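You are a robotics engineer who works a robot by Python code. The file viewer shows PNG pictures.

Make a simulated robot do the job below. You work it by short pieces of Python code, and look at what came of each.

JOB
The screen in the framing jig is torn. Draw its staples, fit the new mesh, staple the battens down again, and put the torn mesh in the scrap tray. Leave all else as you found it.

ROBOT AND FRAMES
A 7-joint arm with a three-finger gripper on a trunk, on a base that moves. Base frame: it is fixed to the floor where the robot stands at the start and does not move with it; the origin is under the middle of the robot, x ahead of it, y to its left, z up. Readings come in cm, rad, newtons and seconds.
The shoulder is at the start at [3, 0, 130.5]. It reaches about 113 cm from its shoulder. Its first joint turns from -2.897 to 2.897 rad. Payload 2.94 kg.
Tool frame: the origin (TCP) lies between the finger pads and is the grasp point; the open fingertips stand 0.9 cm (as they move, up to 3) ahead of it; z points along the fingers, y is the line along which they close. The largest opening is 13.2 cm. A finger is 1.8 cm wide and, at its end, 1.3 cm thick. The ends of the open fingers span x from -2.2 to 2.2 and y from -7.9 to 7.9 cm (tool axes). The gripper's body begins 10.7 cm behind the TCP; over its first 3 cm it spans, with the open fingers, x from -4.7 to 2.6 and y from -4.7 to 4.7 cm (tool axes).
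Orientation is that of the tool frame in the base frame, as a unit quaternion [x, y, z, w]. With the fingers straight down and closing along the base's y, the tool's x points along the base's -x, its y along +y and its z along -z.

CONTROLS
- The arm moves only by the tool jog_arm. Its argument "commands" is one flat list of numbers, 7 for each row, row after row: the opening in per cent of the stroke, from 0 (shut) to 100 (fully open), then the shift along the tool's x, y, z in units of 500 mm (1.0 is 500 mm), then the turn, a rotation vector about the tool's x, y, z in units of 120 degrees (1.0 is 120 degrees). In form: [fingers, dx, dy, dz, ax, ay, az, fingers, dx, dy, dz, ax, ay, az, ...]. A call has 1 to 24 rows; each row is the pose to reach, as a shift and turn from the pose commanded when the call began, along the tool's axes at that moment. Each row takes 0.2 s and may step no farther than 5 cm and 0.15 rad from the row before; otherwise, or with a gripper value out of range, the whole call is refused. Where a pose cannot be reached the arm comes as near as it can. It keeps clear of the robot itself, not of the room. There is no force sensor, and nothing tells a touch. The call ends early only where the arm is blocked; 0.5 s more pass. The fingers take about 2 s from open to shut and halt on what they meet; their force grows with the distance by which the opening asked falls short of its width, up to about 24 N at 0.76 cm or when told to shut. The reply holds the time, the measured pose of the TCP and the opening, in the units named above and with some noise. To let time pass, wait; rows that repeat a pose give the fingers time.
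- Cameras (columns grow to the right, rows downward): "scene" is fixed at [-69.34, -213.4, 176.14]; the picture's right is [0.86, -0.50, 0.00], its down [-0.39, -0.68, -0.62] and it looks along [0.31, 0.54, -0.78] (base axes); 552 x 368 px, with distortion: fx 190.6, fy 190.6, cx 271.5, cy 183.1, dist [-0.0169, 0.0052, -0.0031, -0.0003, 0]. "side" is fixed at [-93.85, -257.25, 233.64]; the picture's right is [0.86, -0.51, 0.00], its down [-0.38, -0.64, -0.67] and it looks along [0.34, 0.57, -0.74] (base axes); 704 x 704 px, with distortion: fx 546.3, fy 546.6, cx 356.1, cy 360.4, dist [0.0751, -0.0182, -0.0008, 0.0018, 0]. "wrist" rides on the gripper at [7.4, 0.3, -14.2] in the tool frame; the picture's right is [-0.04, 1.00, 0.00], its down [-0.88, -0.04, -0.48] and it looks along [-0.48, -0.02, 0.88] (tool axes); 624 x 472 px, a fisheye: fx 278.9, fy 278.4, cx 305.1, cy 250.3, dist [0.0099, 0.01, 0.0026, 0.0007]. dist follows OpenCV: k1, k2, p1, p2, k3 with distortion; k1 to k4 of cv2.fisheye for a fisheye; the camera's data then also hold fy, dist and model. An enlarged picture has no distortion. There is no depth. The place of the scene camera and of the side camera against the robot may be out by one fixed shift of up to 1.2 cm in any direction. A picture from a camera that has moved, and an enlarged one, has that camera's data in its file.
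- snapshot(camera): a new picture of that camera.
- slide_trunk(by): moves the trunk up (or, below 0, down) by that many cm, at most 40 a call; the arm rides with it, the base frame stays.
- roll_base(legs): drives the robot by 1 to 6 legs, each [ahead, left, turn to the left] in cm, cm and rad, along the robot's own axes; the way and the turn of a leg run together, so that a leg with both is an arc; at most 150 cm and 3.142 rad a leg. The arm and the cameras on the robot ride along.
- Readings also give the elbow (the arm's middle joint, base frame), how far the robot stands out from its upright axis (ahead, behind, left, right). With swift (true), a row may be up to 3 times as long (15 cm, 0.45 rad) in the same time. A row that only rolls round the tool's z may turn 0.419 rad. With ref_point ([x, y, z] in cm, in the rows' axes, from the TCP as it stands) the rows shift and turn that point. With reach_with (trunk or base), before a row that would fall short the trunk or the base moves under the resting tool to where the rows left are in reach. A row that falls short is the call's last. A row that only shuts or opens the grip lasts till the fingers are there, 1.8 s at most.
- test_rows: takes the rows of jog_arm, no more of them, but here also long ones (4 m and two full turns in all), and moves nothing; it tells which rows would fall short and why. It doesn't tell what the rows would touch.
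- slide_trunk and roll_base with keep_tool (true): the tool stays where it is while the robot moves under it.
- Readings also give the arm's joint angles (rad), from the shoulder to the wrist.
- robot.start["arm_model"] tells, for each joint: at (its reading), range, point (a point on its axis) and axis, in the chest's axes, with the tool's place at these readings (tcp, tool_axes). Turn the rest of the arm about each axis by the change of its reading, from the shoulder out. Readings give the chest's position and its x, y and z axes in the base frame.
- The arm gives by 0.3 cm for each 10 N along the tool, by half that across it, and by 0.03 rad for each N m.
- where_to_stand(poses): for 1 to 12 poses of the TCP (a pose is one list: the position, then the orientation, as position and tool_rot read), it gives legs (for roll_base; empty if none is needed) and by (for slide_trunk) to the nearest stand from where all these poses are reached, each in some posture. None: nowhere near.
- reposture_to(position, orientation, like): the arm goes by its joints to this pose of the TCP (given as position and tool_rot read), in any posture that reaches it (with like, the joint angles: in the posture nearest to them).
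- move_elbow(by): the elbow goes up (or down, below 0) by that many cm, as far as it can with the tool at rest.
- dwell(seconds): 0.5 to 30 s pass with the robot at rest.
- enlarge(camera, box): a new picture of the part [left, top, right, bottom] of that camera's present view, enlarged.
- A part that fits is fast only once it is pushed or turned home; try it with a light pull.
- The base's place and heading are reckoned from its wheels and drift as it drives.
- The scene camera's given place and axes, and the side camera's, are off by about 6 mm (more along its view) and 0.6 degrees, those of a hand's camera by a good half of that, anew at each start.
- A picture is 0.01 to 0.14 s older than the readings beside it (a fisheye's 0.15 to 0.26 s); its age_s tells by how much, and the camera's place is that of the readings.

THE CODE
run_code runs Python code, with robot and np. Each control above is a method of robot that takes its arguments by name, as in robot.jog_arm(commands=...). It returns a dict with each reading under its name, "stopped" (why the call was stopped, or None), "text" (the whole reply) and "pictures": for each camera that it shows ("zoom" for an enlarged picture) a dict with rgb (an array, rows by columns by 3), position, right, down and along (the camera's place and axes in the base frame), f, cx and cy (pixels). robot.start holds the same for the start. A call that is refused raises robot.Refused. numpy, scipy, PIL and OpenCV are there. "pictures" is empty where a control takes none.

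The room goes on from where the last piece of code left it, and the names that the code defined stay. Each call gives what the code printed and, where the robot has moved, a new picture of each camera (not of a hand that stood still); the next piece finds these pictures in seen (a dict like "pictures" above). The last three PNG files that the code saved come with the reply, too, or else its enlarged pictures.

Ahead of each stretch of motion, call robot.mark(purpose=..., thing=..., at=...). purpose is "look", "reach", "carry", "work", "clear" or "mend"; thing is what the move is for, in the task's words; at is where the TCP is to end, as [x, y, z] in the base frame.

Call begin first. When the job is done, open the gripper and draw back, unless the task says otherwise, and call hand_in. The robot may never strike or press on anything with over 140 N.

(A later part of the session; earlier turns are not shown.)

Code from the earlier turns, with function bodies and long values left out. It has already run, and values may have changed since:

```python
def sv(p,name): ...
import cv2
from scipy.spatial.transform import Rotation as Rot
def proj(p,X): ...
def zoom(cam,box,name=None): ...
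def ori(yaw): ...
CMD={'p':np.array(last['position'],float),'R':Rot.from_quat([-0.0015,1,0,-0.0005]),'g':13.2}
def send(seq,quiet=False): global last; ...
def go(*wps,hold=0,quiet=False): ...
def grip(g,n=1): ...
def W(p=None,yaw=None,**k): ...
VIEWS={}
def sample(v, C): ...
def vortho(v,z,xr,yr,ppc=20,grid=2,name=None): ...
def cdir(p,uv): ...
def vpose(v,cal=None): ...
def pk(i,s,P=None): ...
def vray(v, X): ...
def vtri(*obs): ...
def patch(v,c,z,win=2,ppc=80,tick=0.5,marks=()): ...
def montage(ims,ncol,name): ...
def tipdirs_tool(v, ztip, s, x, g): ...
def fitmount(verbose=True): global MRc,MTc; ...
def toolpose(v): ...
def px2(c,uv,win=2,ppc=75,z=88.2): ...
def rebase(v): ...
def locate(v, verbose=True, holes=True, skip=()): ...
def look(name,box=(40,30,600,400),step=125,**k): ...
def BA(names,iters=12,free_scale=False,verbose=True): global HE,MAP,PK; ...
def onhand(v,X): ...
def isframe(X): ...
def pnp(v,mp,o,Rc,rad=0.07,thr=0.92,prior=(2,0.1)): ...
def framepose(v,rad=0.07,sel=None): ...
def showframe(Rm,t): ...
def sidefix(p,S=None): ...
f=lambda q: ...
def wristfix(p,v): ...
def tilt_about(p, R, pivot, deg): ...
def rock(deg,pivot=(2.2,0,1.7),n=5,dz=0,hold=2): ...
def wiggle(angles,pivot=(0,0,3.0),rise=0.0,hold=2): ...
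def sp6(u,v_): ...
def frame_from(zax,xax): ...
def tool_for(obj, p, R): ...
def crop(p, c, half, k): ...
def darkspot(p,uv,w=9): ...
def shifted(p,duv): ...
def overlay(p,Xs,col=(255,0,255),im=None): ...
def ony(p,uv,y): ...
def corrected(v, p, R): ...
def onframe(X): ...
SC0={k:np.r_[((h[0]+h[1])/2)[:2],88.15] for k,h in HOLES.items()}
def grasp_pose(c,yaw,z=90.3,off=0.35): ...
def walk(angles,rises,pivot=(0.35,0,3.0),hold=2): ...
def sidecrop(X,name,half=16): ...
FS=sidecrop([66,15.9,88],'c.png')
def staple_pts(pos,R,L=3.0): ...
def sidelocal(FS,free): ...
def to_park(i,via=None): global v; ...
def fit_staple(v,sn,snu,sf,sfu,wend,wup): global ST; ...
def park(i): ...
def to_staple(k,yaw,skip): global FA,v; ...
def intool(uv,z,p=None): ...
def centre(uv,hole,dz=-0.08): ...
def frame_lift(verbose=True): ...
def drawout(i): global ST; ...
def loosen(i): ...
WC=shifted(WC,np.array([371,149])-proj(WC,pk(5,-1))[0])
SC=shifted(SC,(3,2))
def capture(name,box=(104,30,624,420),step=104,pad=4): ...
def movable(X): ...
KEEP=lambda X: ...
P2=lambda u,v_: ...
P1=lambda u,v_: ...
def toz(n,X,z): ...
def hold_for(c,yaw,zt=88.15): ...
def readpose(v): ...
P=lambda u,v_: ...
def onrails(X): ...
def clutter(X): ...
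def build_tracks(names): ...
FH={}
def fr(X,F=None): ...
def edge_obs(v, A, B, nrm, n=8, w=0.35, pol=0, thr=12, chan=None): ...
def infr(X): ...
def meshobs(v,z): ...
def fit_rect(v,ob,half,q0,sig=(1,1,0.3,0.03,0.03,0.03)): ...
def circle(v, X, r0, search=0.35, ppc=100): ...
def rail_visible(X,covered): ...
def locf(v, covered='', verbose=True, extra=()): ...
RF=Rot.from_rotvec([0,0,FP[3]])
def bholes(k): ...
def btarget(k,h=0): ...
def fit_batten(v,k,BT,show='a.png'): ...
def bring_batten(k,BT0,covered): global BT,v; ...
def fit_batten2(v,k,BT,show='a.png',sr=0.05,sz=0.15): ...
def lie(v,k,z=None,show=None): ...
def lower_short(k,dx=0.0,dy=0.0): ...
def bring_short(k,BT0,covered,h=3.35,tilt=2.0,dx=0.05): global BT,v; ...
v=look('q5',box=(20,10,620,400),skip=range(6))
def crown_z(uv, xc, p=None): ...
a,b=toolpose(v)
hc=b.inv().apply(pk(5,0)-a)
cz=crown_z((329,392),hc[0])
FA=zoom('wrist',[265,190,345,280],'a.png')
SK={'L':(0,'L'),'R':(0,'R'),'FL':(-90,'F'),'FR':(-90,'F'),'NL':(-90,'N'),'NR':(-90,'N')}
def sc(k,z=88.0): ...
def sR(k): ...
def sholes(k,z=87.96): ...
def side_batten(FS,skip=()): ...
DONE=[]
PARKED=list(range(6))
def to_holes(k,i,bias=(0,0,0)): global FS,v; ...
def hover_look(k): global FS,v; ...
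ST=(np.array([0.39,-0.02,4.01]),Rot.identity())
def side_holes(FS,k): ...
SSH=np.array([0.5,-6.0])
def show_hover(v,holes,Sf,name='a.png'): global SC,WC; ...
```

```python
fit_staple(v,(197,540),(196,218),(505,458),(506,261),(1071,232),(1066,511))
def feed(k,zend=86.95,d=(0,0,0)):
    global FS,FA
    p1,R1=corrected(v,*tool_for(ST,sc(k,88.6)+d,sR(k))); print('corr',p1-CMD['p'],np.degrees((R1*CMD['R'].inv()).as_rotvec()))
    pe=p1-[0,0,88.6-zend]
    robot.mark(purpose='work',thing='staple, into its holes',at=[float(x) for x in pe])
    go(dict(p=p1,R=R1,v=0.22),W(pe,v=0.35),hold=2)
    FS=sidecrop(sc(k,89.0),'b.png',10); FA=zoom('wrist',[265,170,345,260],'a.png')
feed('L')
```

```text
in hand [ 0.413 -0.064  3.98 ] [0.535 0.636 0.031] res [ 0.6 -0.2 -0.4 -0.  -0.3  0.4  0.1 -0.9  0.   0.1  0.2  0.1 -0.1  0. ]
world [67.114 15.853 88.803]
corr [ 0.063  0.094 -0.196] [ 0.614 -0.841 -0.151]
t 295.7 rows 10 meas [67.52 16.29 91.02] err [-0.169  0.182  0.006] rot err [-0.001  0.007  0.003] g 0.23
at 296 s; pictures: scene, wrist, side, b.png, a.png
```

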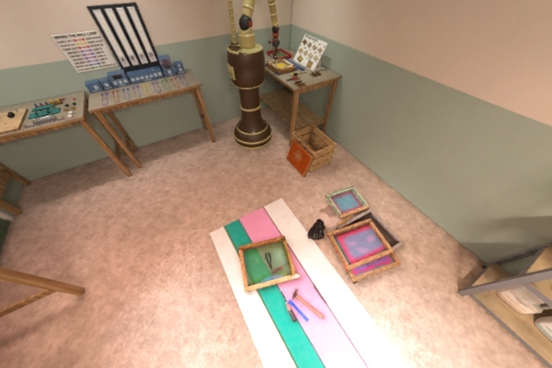

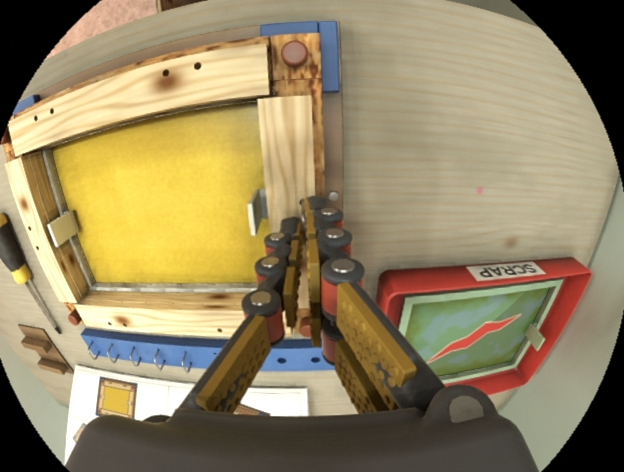

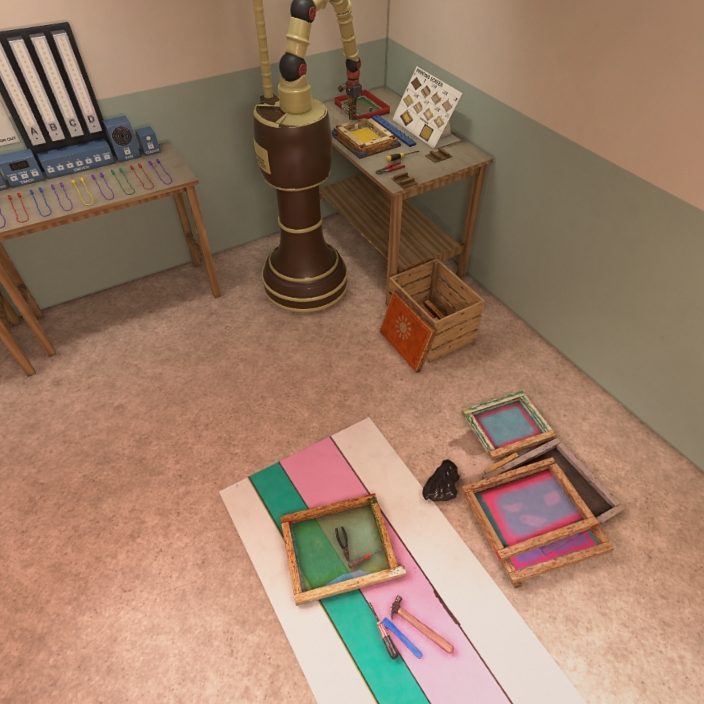

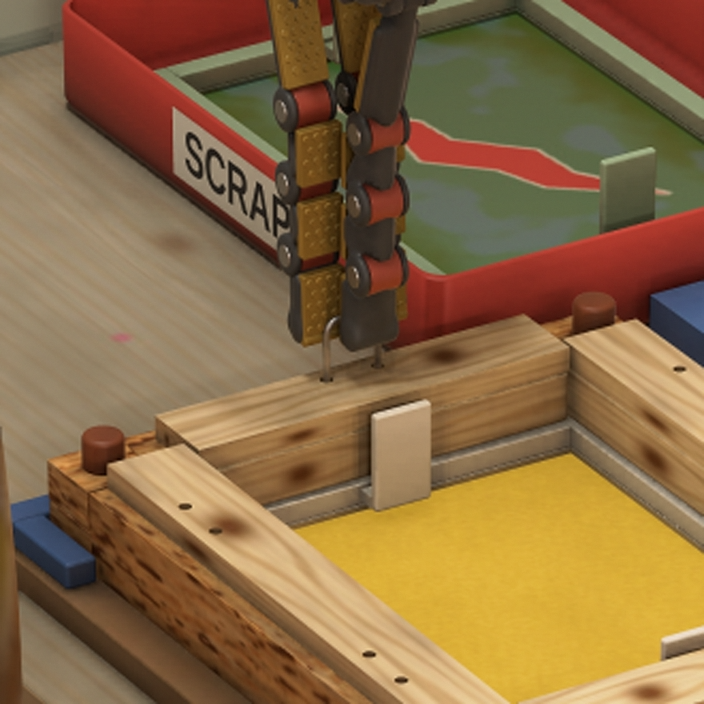

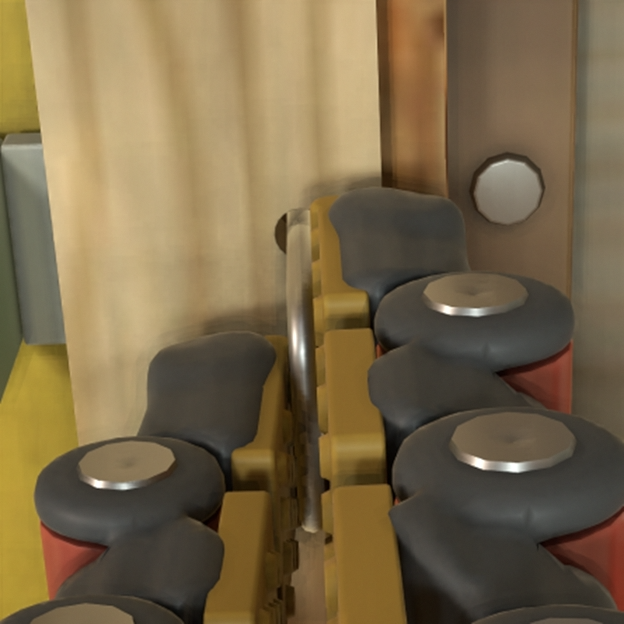

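```python
p0=CMD['p'].copy(); pe=np.r_[p0[:2],89.75]
robot.mark(purpose='work',thing='staple, pressed home',at=[float(x) for x in pe])
go(W(pe,v=0.3),hold=2)
def depth(k,name):
    global v,FA,FS
    v=look(name,box=(20,10,620,400),skip=range(6)); a,b=toolpose(v); print('holes centre in tool',b.inv().apply(sc(k,87.96)-a))
    FS=sidecrop(sc(k,89.0),'b.png',10); FA=zoom('wrist',[265,190,345,280],'a.png')
depth('L','pL')
```

```text
t 297.4 rows 8 meas [67.86 16.36 90.17] err [0.171 0.252 0.42 ] rot err [ 0.001 -0.001 -0.001] g 0.23
pL 20 tiles 33.1 s
loc: n 99 inl 62 holes 2 med 0.00060 TCP [67.854 16.083 90.235] cmd err [ 0.165 -0.026  0.485] rot err [-0.     0.001  0.001] vs reading [ 0.022 -0.003  0.035]
holes centre in tool [ 0.649 -0.112  2.265]
at 297 s; pictures: scene, wrist, side, b.png, a.png
```

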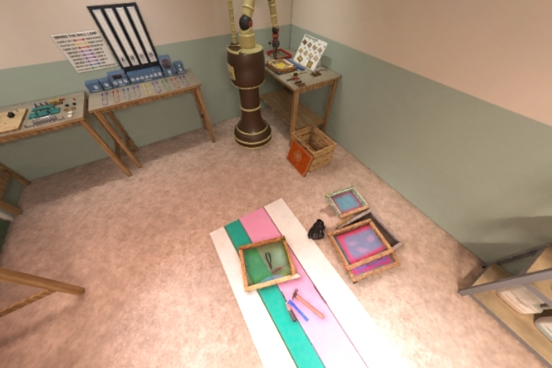

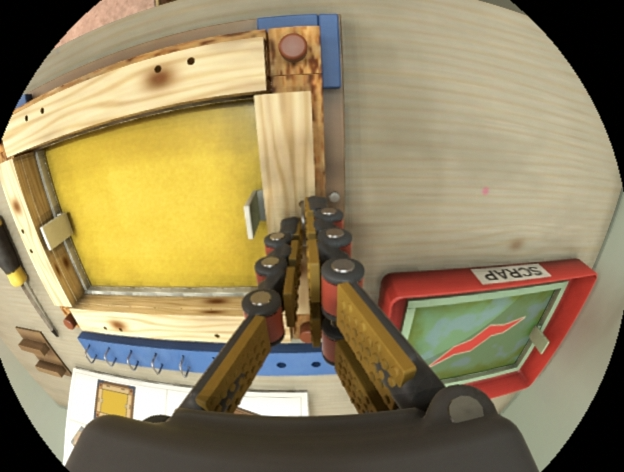

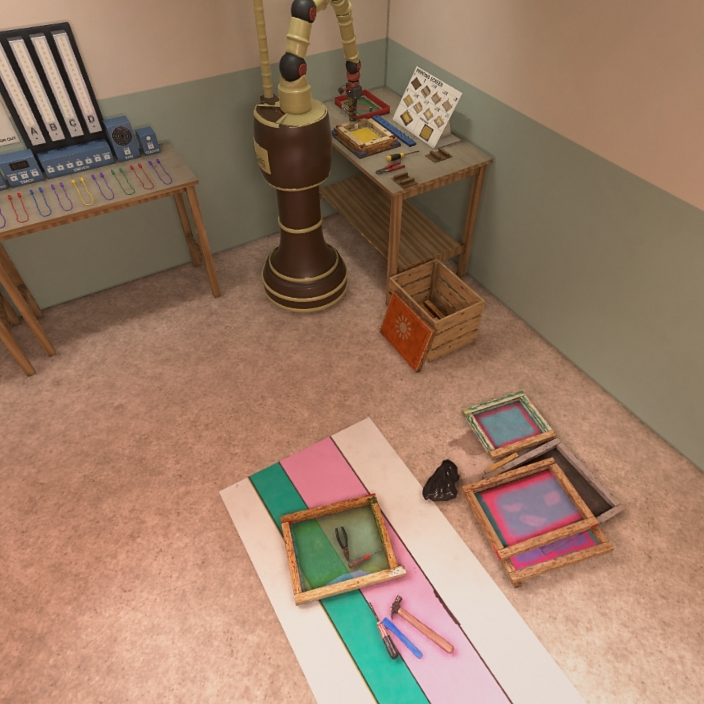

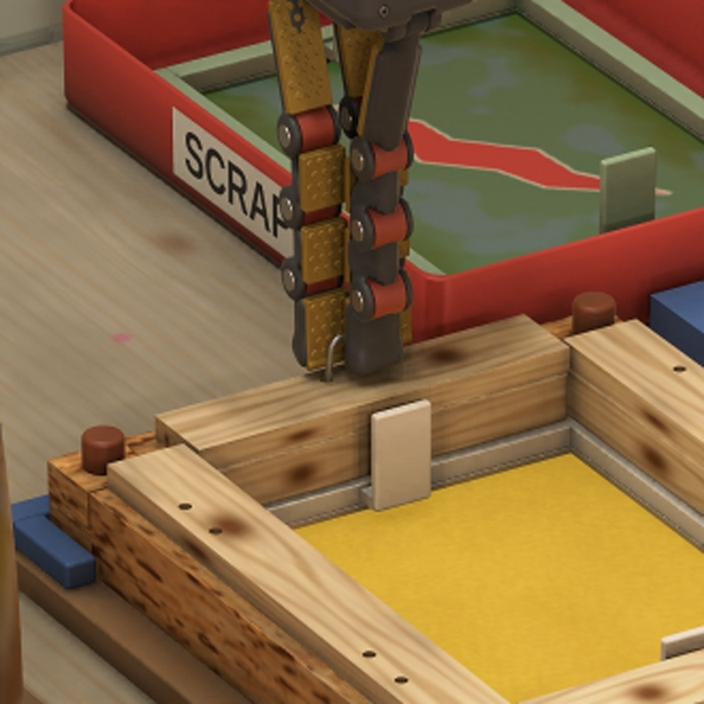

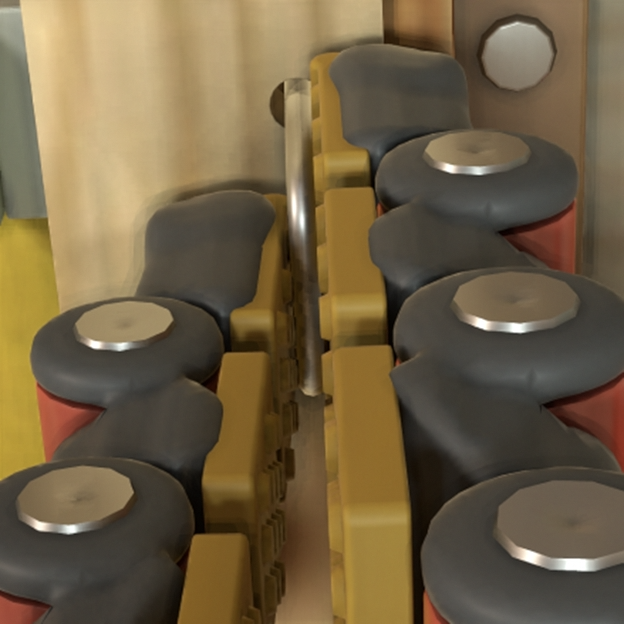

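```python
Sf=shifted(sidefix(FS),(0.65,-7.1))
show_hover(v,sholes('L'),Sf)
print('crown z',crown_z((311,394),0.41))
frame_lift()
for kk in 'NFR': lie(v,kk,z=87.96)
locf(v,'NFRL') if False else None
```

```text
pred side [[204.0, 537.0], [199.0, 218.0], [508.0, 448.0], [506.0, 257.0]] wrist [[1083.0, 223.0], [1078.0, 518.0]]
crown z 0.9431069011807853
peg lift {'NR': 0.0, 'FR': 0.01, 'NL': 0.01, 'FL': 0.01}
N [-7.6 -0.8  0. ] [-0.04   0.035  0.   ] (np.float32(0.38729843),)
N [-5.4 -0.8  0. ] [-0.035  0.025  0.   ] (np.float32(0.38729843),)
N [ 5.4 -0.8  0. ] [0. 0. 0.] (np.float32(0.38603607),)
N [ 7.6 -0.8  0. ] [ 0.01 -0.01  0.  ] (np.float32(0.38729843),)
F [-7.6  0.8  0. ] [0.045 0.065 0.   ] (np.float32(0.35811397),)
F [-5.4  0.8  0. ] [0.04  0.065 0.   ] (np.float32(0.34843218),)
F [5.4 0.8 0. ] [0.045 0.045 0.   ] (np.float32(0.38545898),)
F [7.6 0.8 0. ] None None
R [-1.1 -0.8  0. ] [-0.015  0.04   0.   ] (np.float32(0.38643324),)
R [ 1.1 -0.8  0. ] [0.005 0.055 0.   ] (np.float32(0.38729843),)
at 297 s; pictures: a.png
```

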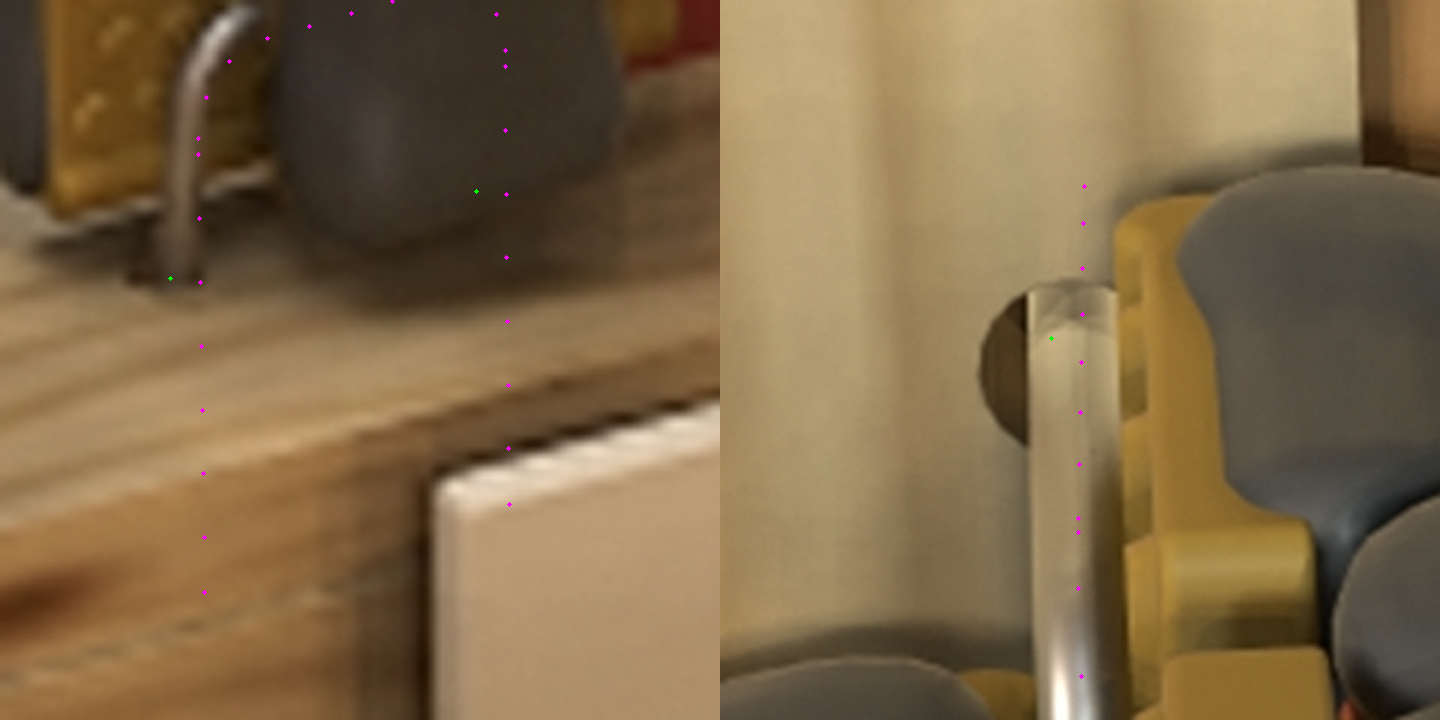

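```python
p0=CMD['p'].copy(); pe=p0+[-0.3,-0.03,-0.12]
send([(p0+(pe-p0)*0.5,CMD['R'],0)]+[(pe,CMD['R'],0)]*3)
depth('L','pL2'); Sf=shifted(sidefix(FS),(0.65,-7.1)); show_hover(v,sholes('L'),Sf,'c.png')
```

```text
t 298.3 rows 4 meas [67.75 16.35 90.04] err [0.361 0.272 0.41 ] rot err [-0.003 -0.005  0.001] g 0.23
pL2 20 tiles 33.8 s
loc: n 92 inl 62 holes 2 med 0.00058 TCP [67.806 16.089 90.13 ] cmd err [0.417 0.011 0.5  ] rot err [-0.001 -0.005  0.002] vs reading [-0.019 -0.025 -0.021]
holes centre in tool [ 0.614 -0.116  2.157]
pred side [[200.0, 538.0], [194.0, 220.0], [505.0, 446.0], [502.0, 256.0]] wrist [[1083.0, 223.0], [1078.0, 518.0]]
at 298 s; pictures: scene, wrist, side, b.png, a.png, c.png
```

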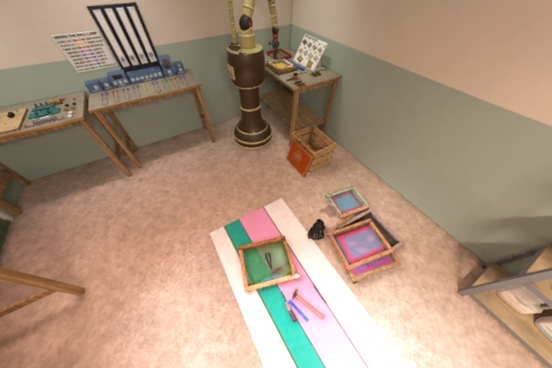

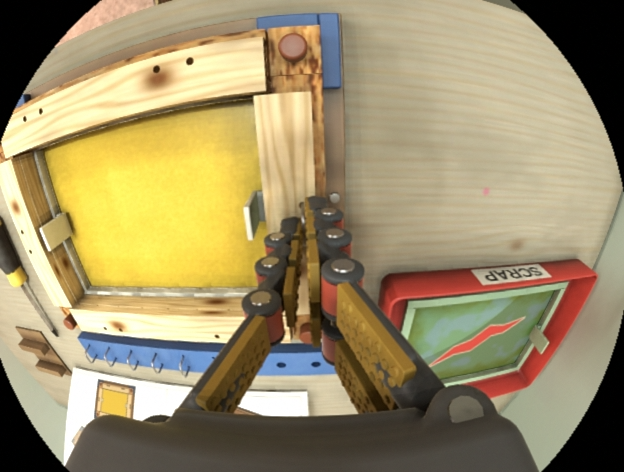

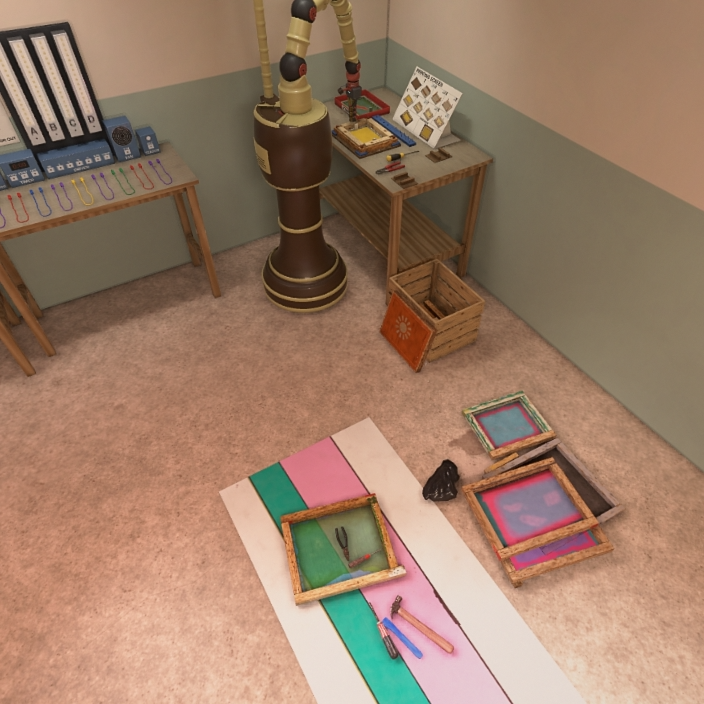

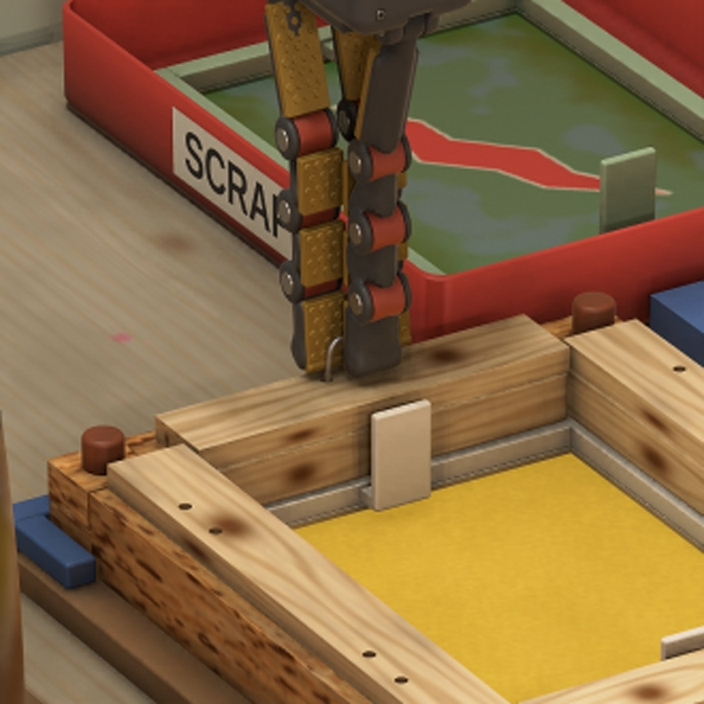

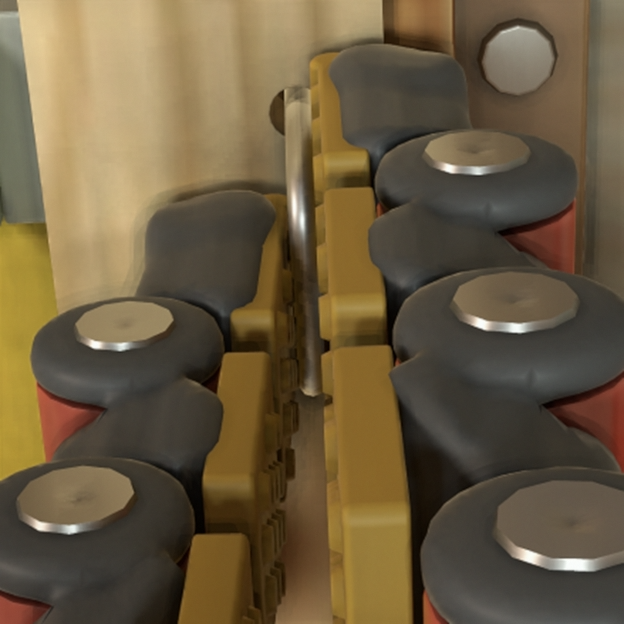

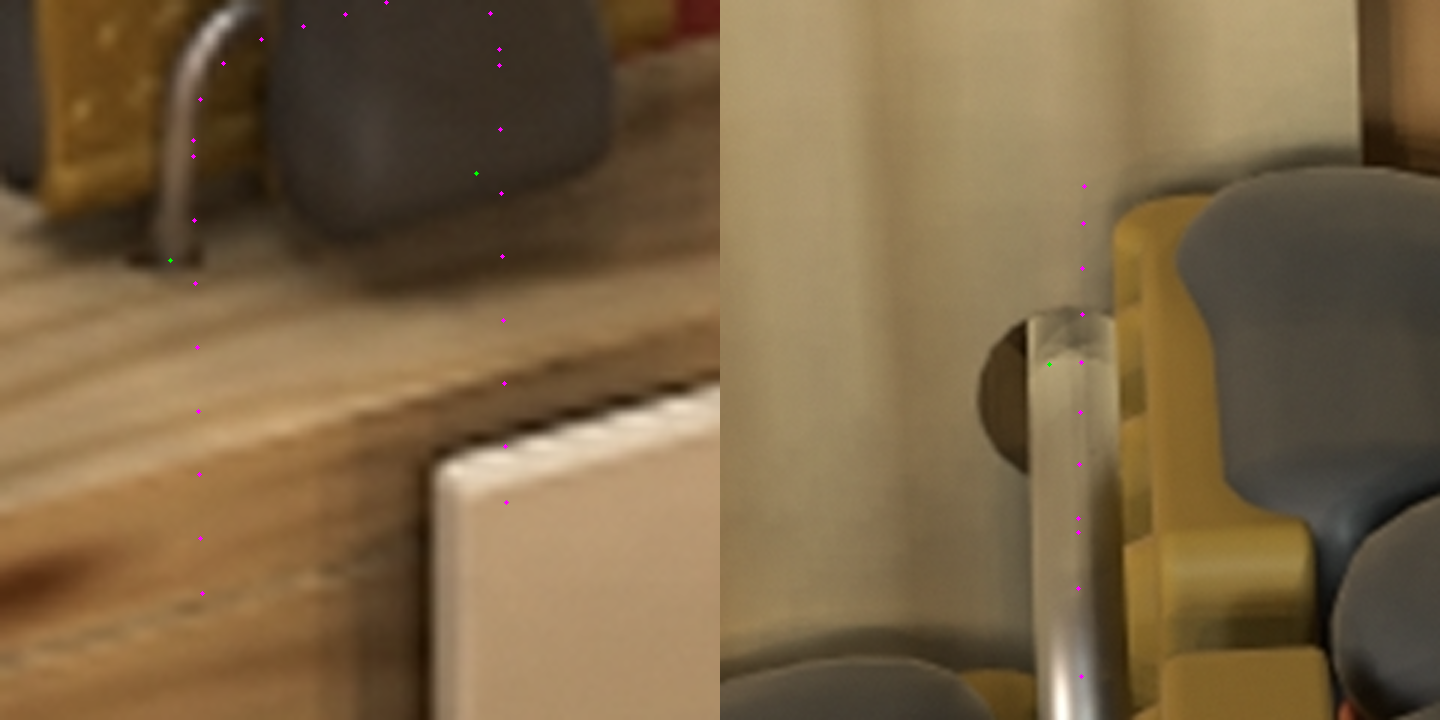

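```python
p0=CMD['p'].copy(); pn=np.array([67.76,16.08,90.2]); pu=pn+[0,0,0.45]
robot.mark(purpose='work',thing='staple, light pull to check it',at=[float(x) for x in pu])
send([(0.5*(p0+pn),CMD['R'],0),(pn,CMD['R'],0),(pn+[0,0,0.25],CMD['R'],0)]+[(pu,CMD['R'],0)]*3)
frame_lift()
depth('L','uL'); Sf=shifted(sidefix(FS),(0.65,-7.1)); show_hover(v,sholes('L'),Sf,'c.png')
```

```text
t 299.6 rows 6 meas [67.77 16.25 90.37] err [ 0.01  0.17 -0.28] rot err [0.001 0.001 0.001] g 0.23
peg lift {'NR': 0.0, 'FR': 0.05, 'NL': 0.34, 'FL': 0.36}
uL 20 tiles 33.1 s
loc: n 90 inl 65 holes 2 med 0.00055 TCP [67.753 16.034 90.444] cmd err [-0.007 -0.046 -0.206] rot err [0.003 0.002 0.004] vs reading [ 0.037 -0.015 -0.032]
holes centre in tool [ 0.55  -0.072  2.477]
pred side [[204.0, 540.0], [200.0, 222.0], [509.0, 451.0], [507.0, 261.0]] wrist [[1083.0, 223.0], [1078.0, 518.0]]
at 300 s; pictures: scene, wrist, side, b.png, a.png, c.png
```

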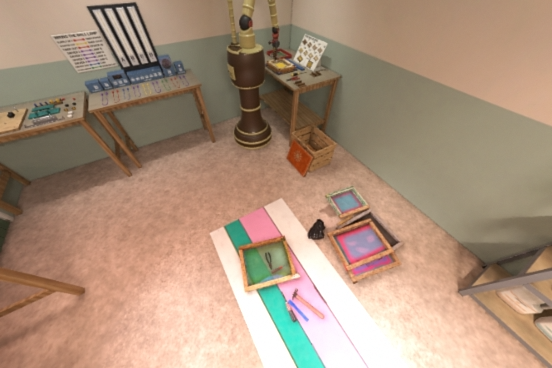

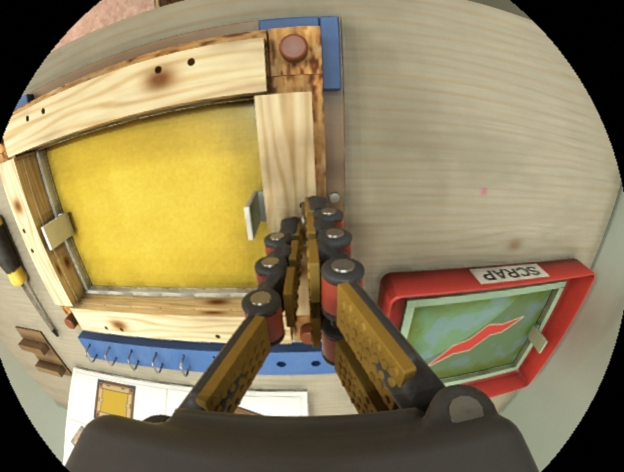

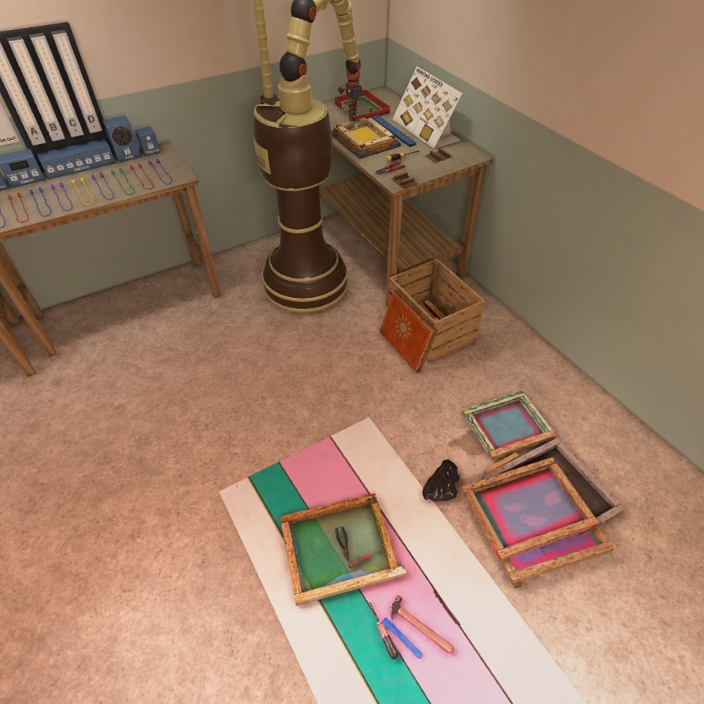

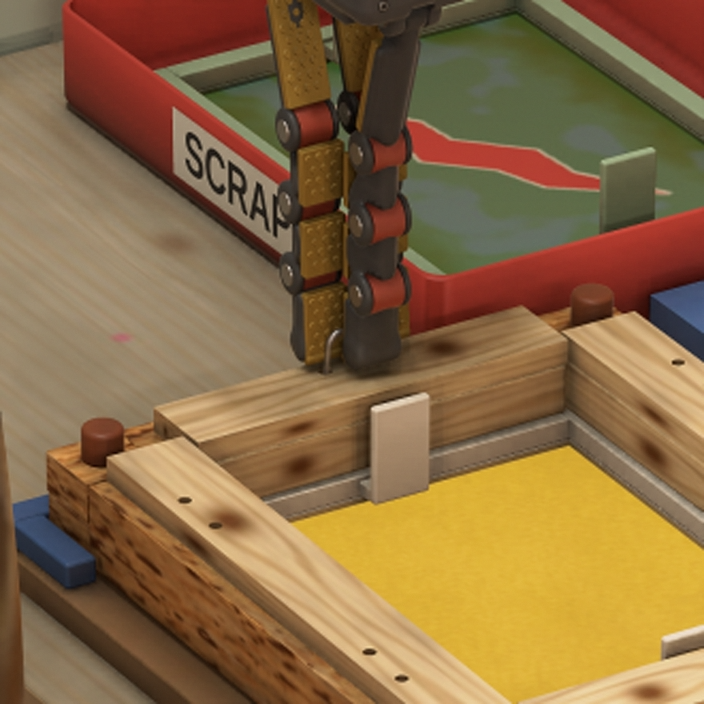

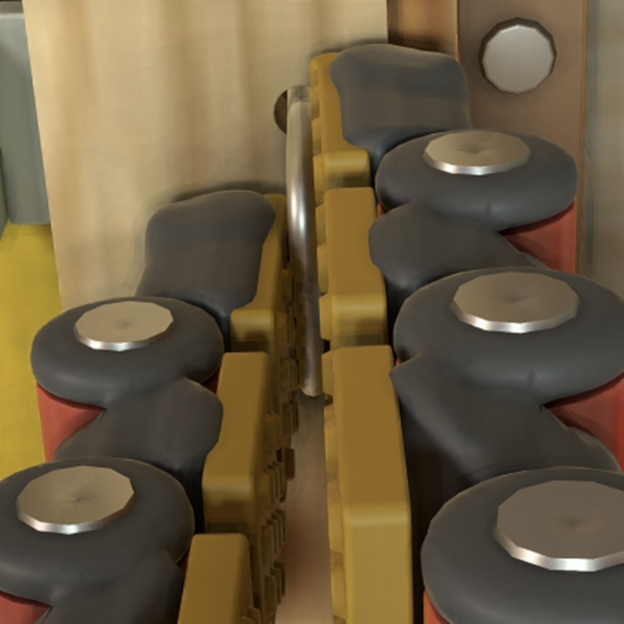

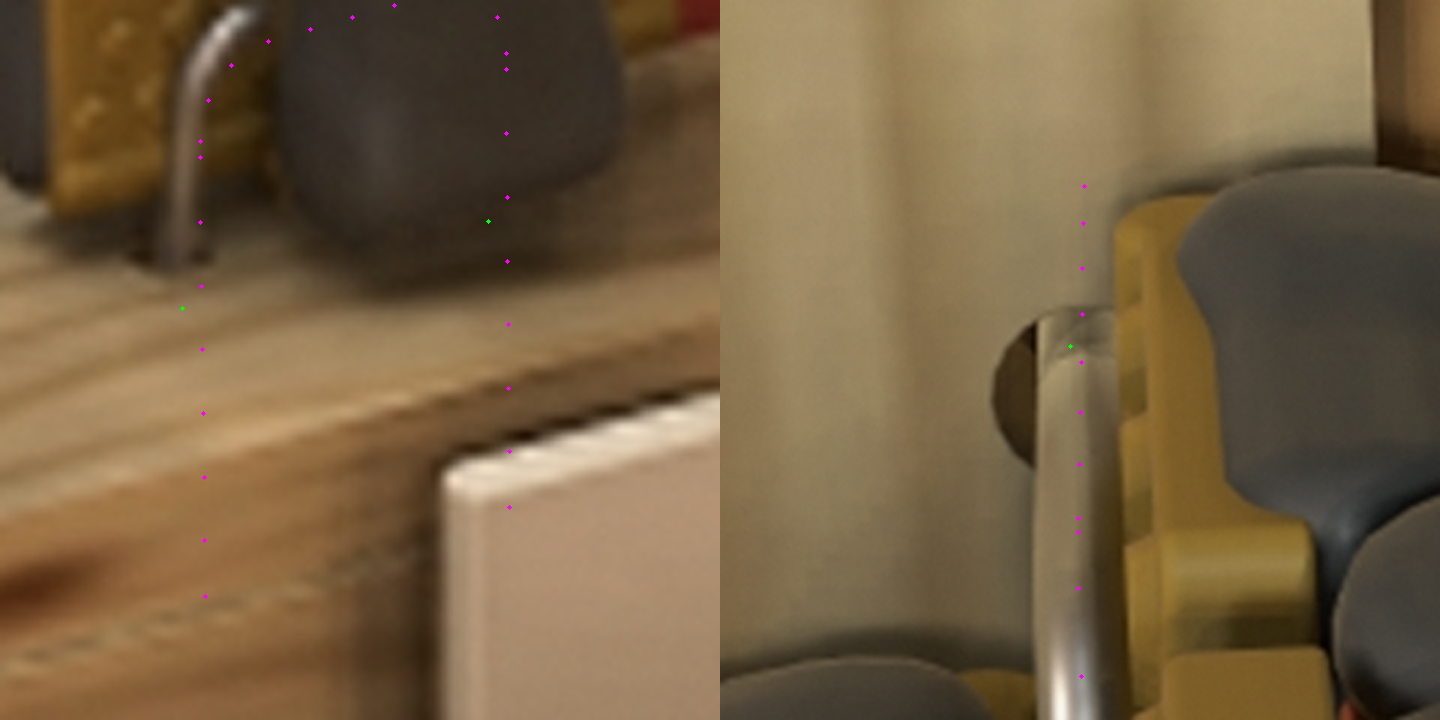

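```python
pn=np.array([67.76,16.08,90.1])
send([(pn+[0,0,0.2],CMD['R'],0),(pn,CMD['R'],0)])
robot.mark(purpose='clear',thing='staple in the left batten',at=[float(x) for x in pn])
grip(1.5,3); frame_lift()
depth('L','oL')
print([k for k in VIEWS]); print(SC0)
def staple_view(v,c,R,name=None,half=2.2,ppc=150):
    # the view's picture laid on the staple's own plane is edge-on, so lay it on the level of the crown instead
    return vortho(v,c[2],(c[0]-half,c[0]+half),(c[1]-half,c[1]+half),ppc=ppc,grid=0,name=name)
Sf=shifted(sidefix(FS),(0.65,-7.1)); SCr=crop(Sf,proj(Sf,sc('L',88.7))[0],60,6)
SP=staple_pts(sc('L',86.25),sR('L')); Wf=wristfix(FA,v)
montage([overlay(SCr,SP),cv2.resize(overlay(Wf,SP),(720,720))],2,'c.png')
```

```text
t 300.2 rows 2 meas [67.71 16.27 90.02] err [-0.05  0.19 -0.08] rot err [0.001 0.001 0.001] g 0.23
t 301.6 rows 3 meas [67.68 16.21 89.95] err [-0.08  0.13 -0.15] rot err [-0.001  0.003  0.001] g 1.49
peg lift {'NR': 0.0, 'FR': 0.04, 'NL': -0.0, 'FL': 0.06}
oL 20 tiles 33.3 s
loc: n 89 inl 67 holes 2 med 0.00053 TCP [67.705 16.043 90.062] cmd err [-0.055 -0.037 -0.038] rot err [-0.     0.003  0.004] vs reading [0.065 0.093 0.059]
holes centre in tool [ 0.493 -0.071  2.096]
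['h1', 'h2', 'gR0', 'gR0b', 'gR1', 'gR2', 'gR3', 'gR4', 'gR5', 'gR6', 'gR7', 'gR8', 'gR9', 'gR10', 'gR11', 'gR12', 'gR13', 'pR0', 'pR1', 'gL0', 'gL1', 'p1', 'gFR0', 'p2', 'gFL0', 'p3', 'gNR0', 'p4', 'gNL0', 'p5', 'bR0', 'bR1', 'bL0', 'bL1', 'bF0', 'bN0', 'm0', 'm1', 'm2', 'm3', 'n0', 'n1', 'n2', 'n3', 'n4', 'rN', 'sN', 'rF', 'sF', 'sF2', 'sF3', 'sF4', 'sF5', 'sF6', 'rR', 'sR', 'rL', 'sL', 'q5', 'hL', 'pL', 'pL2', 'uL', 'oL']
{'R': array([ 67.203, -10.967,  88.15 ]), 'L': array([67.04 , 15.797, 88.15 ]), 'NR': array([56.743, -4.08 , 88.15 ]), 'NL': array([56.667,  8.793, 88.15 ]), 'FR': array([77.573, -3.967, 88.15 ]), 'FL': array([77.5  ,  8.907, 88.15 ])}
at 302 s; pictures: scene, wrist, side, b.png, a.png, c.png
```

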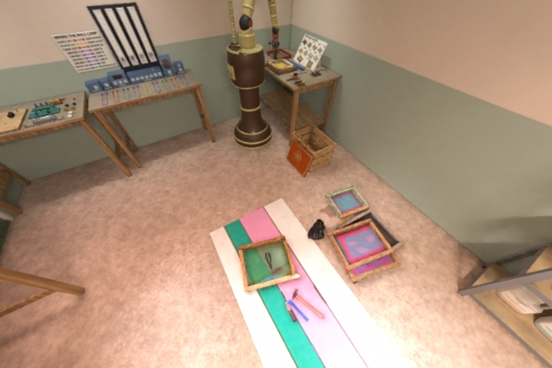

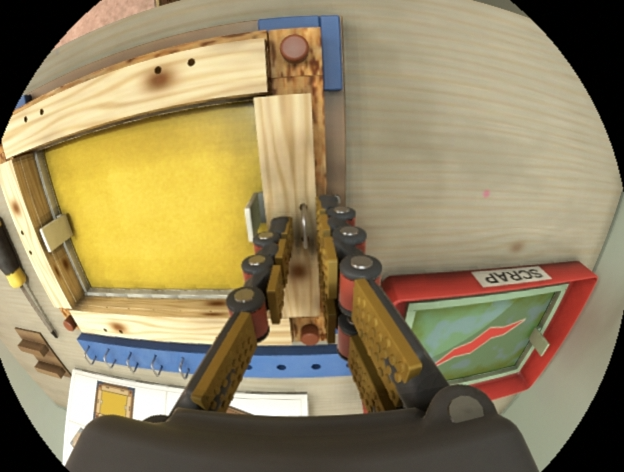

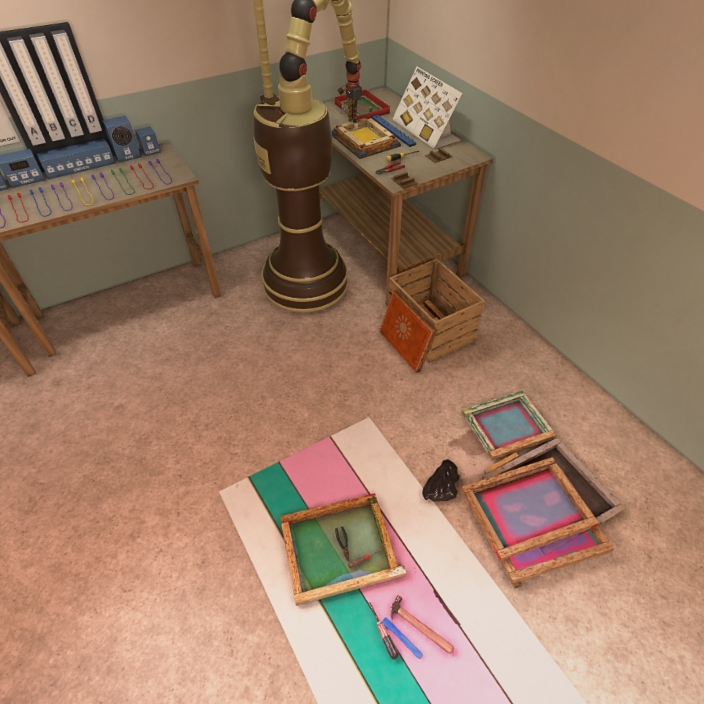

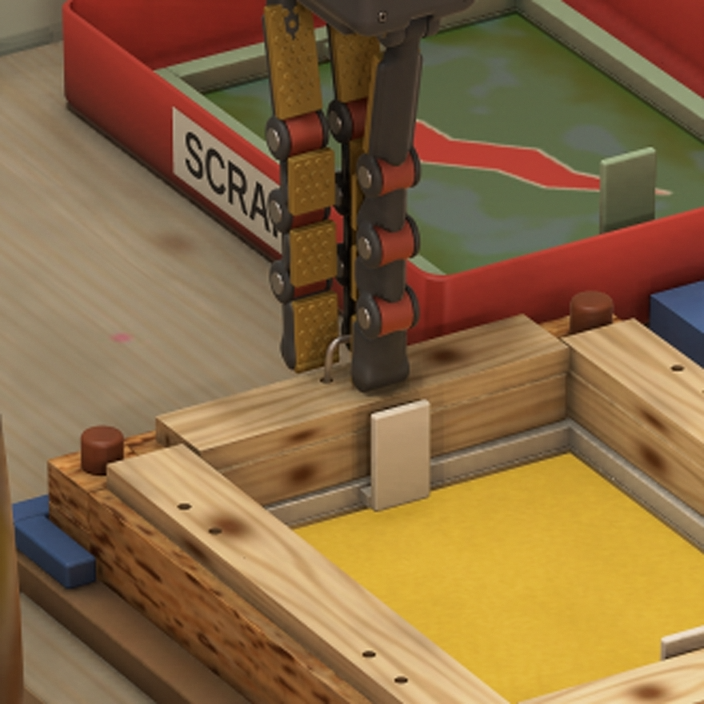

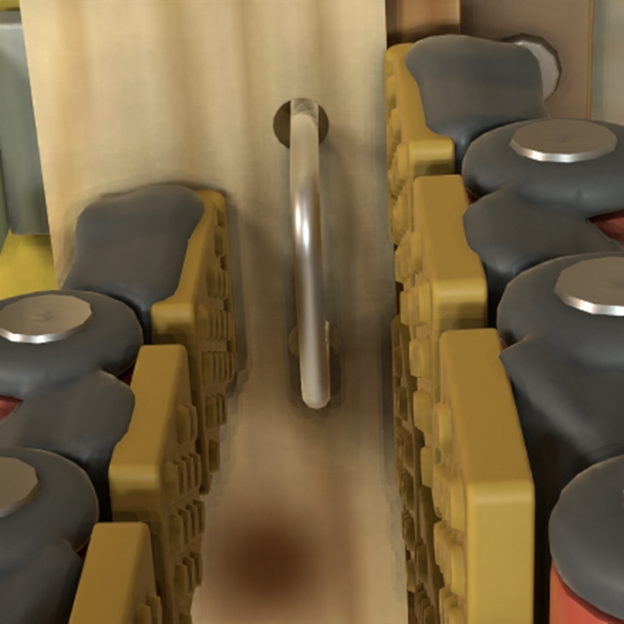

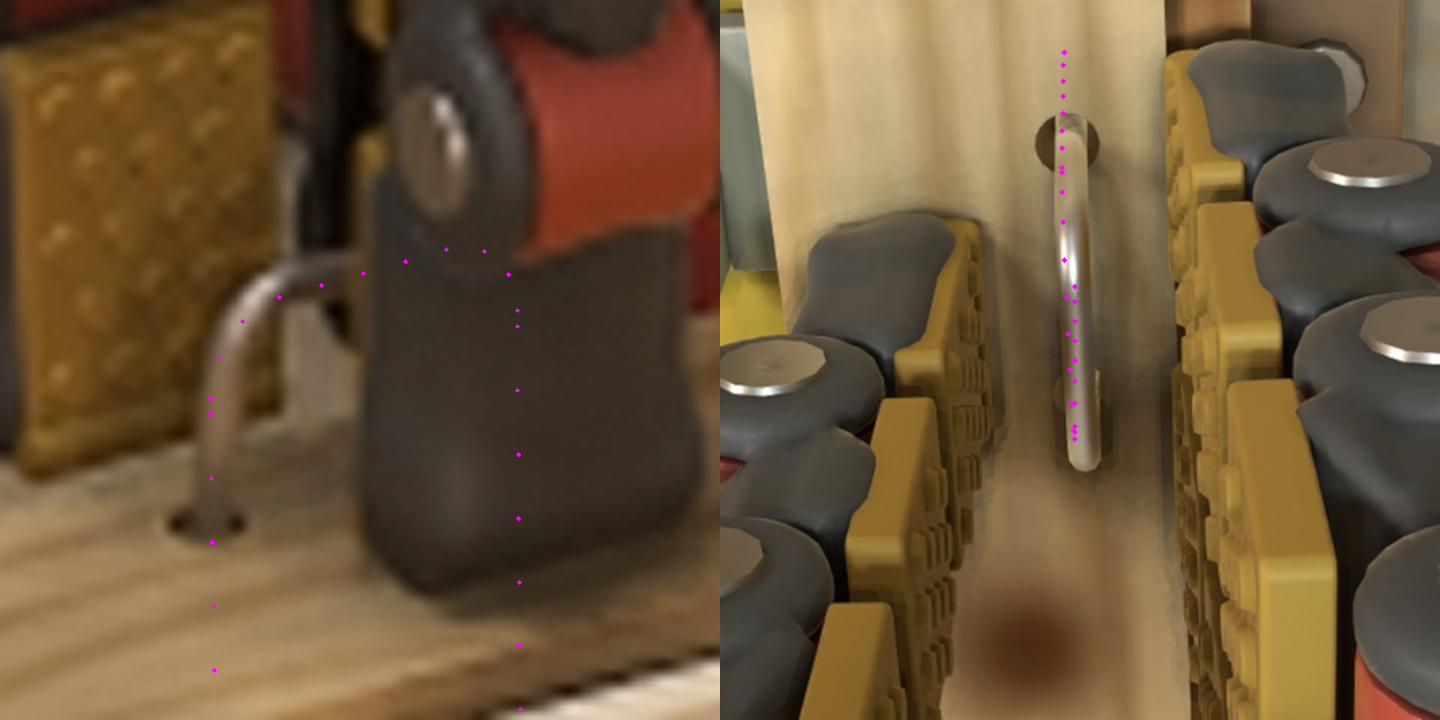

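```python
def splane(v,k,c=None,ppc=110,half=1.9,z0=87.6,z1=90.0,lab='',model=True):
    c=sc(k,0) if c is None else np.r_[c[:2],0]; e=sR(k).apply([1,0,0]); o,Rc=vpose(v)
    us=np.arange(-half,half,1/ppc); zs=np.arange(z1,z0,-1/ppc)
    P=c+us[None,:,None]*e+zs[:,None,None]*np.array([0,0,1.0])
    im=np.ascontiguousarray(sample(v,(P-o)@Rc.T)).astype(np.uint8)
    if model:
        for q in staple_pts(np.array([0,0,86.25]),ori(0)): cv2.circle(im,(int(round((q[0]+half)*ppc)),int(round((z1-q[2])*ppc))),1,(255,0,255),-1)
        r=int(round((z1-87.96)*ppc)); cv2.line(im,(0,r),(25,r),(0,255,0),1)
    cv2.putText(im,lab+' '+k,(4,14),0,0.5,(0,0,255),1); return im
ims=[]
for n,ks in (('gL0',['NL','FL','NR','FR']),('gFR0',['NR','NL']),('gNR0',['NL']),('gFL0',['NL','NR']),('gR0',['L']),('p1',['FR','FL'])):
    for k in ks: ims.append(splane(VIEWS[n],k,lab=n))
montage(ims,3,'a.png')
```

```text
at 302 s; pictures: a.png
```

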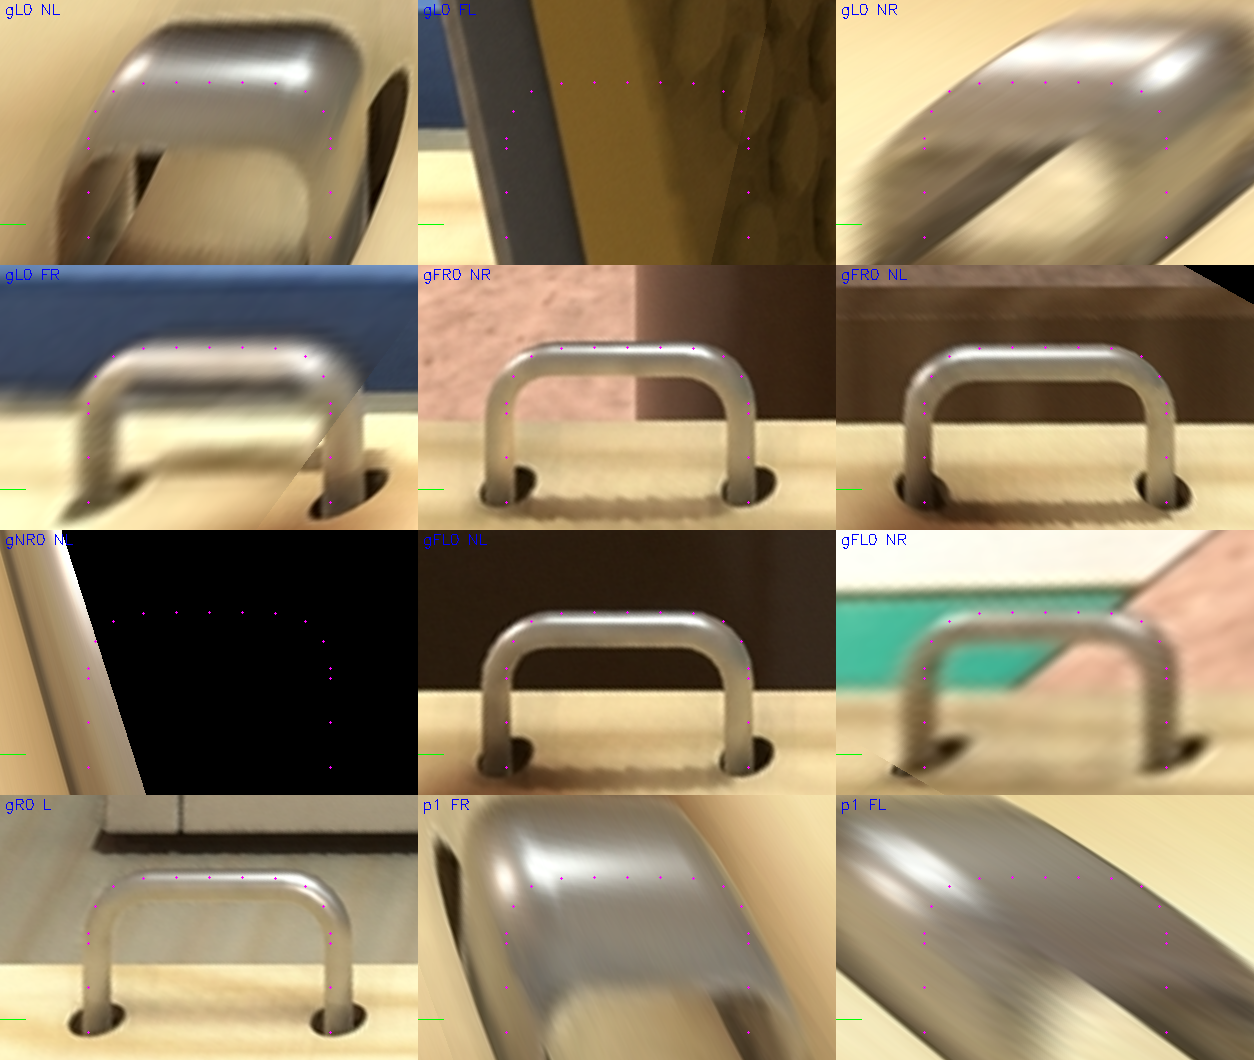

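```python
def thumb_press(k,over=1.05,dx=0.0,c=None):
    c=sc(k,91.14) if c is None else c; R=sR(k); pc=c-R.apply([dx,-0.6,0]); p0=CMD['p'].copy()
    robot.mark(purpose='work',thing='staple, pressed home with a fingertip',at=[float(x) for x in pc])
    go(W([p0[0],p0[1],91.9],v=1.0,r=0.2),dict(p=np.r_[pc[:2],92.0],R=R,g=0,v=0.4))
    send([(CMD['p'].copy(),R,0)])
    go(W(pc-[0,0,over],v=0.35),hold=2)
thumb_press('L',dx=-0.15)
v=look('tL',box=(20,10,620,400),skip=range(6))
FS=sidecrop(sc('L',89.0),'b.png',10); FA=zoom('wrist',[255,190,345,280],'a.png')
Sf=shifted(sidefix(FS),(0.65,-7.1)); SCr=crop(Sf,proj(Sf,sc('L',88.7))[0],60,6)
SP=staple_pts(sc('L',86.15),sR('L')); Wf=wristfix(FA,v)
montage([overlay(SCr,SP),cv2.resize(overlay(Wf,SP),(720,720))],2,'c.png')
```

```text
t 303.2 rows 6 meas [66.93 16.76 91.85] err [-0.153  0.169 -0.15 ] rot err [-0.002 -0.     0.002] g 0.0
t 303.5 rows 1 meas [66.92 16.79 91.87] err [-0.163  0.199 -0.13 ] rot err [-0.002 -0.     0.002] g 0.0
t 305.4 rows 9 meas [67.06 16.82 90.73] err [-0.023  0.229  0.64 ] rot err [-0.004 -0.    -0.004] g 0.0
tL 20 tiles 36.3 s
loc: n 100 inl 75 holes 2 med 0.00049 TCP [67.051 16.57  90.828] cmd err [-0.032 -0.021  0.738] rot err [-0.002 -0.002  0.   ] vs reading [-0.069  0.026 -0.047]
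at 305 s; pictures: scene, wrist, side, b.png, a.png, c.png
```

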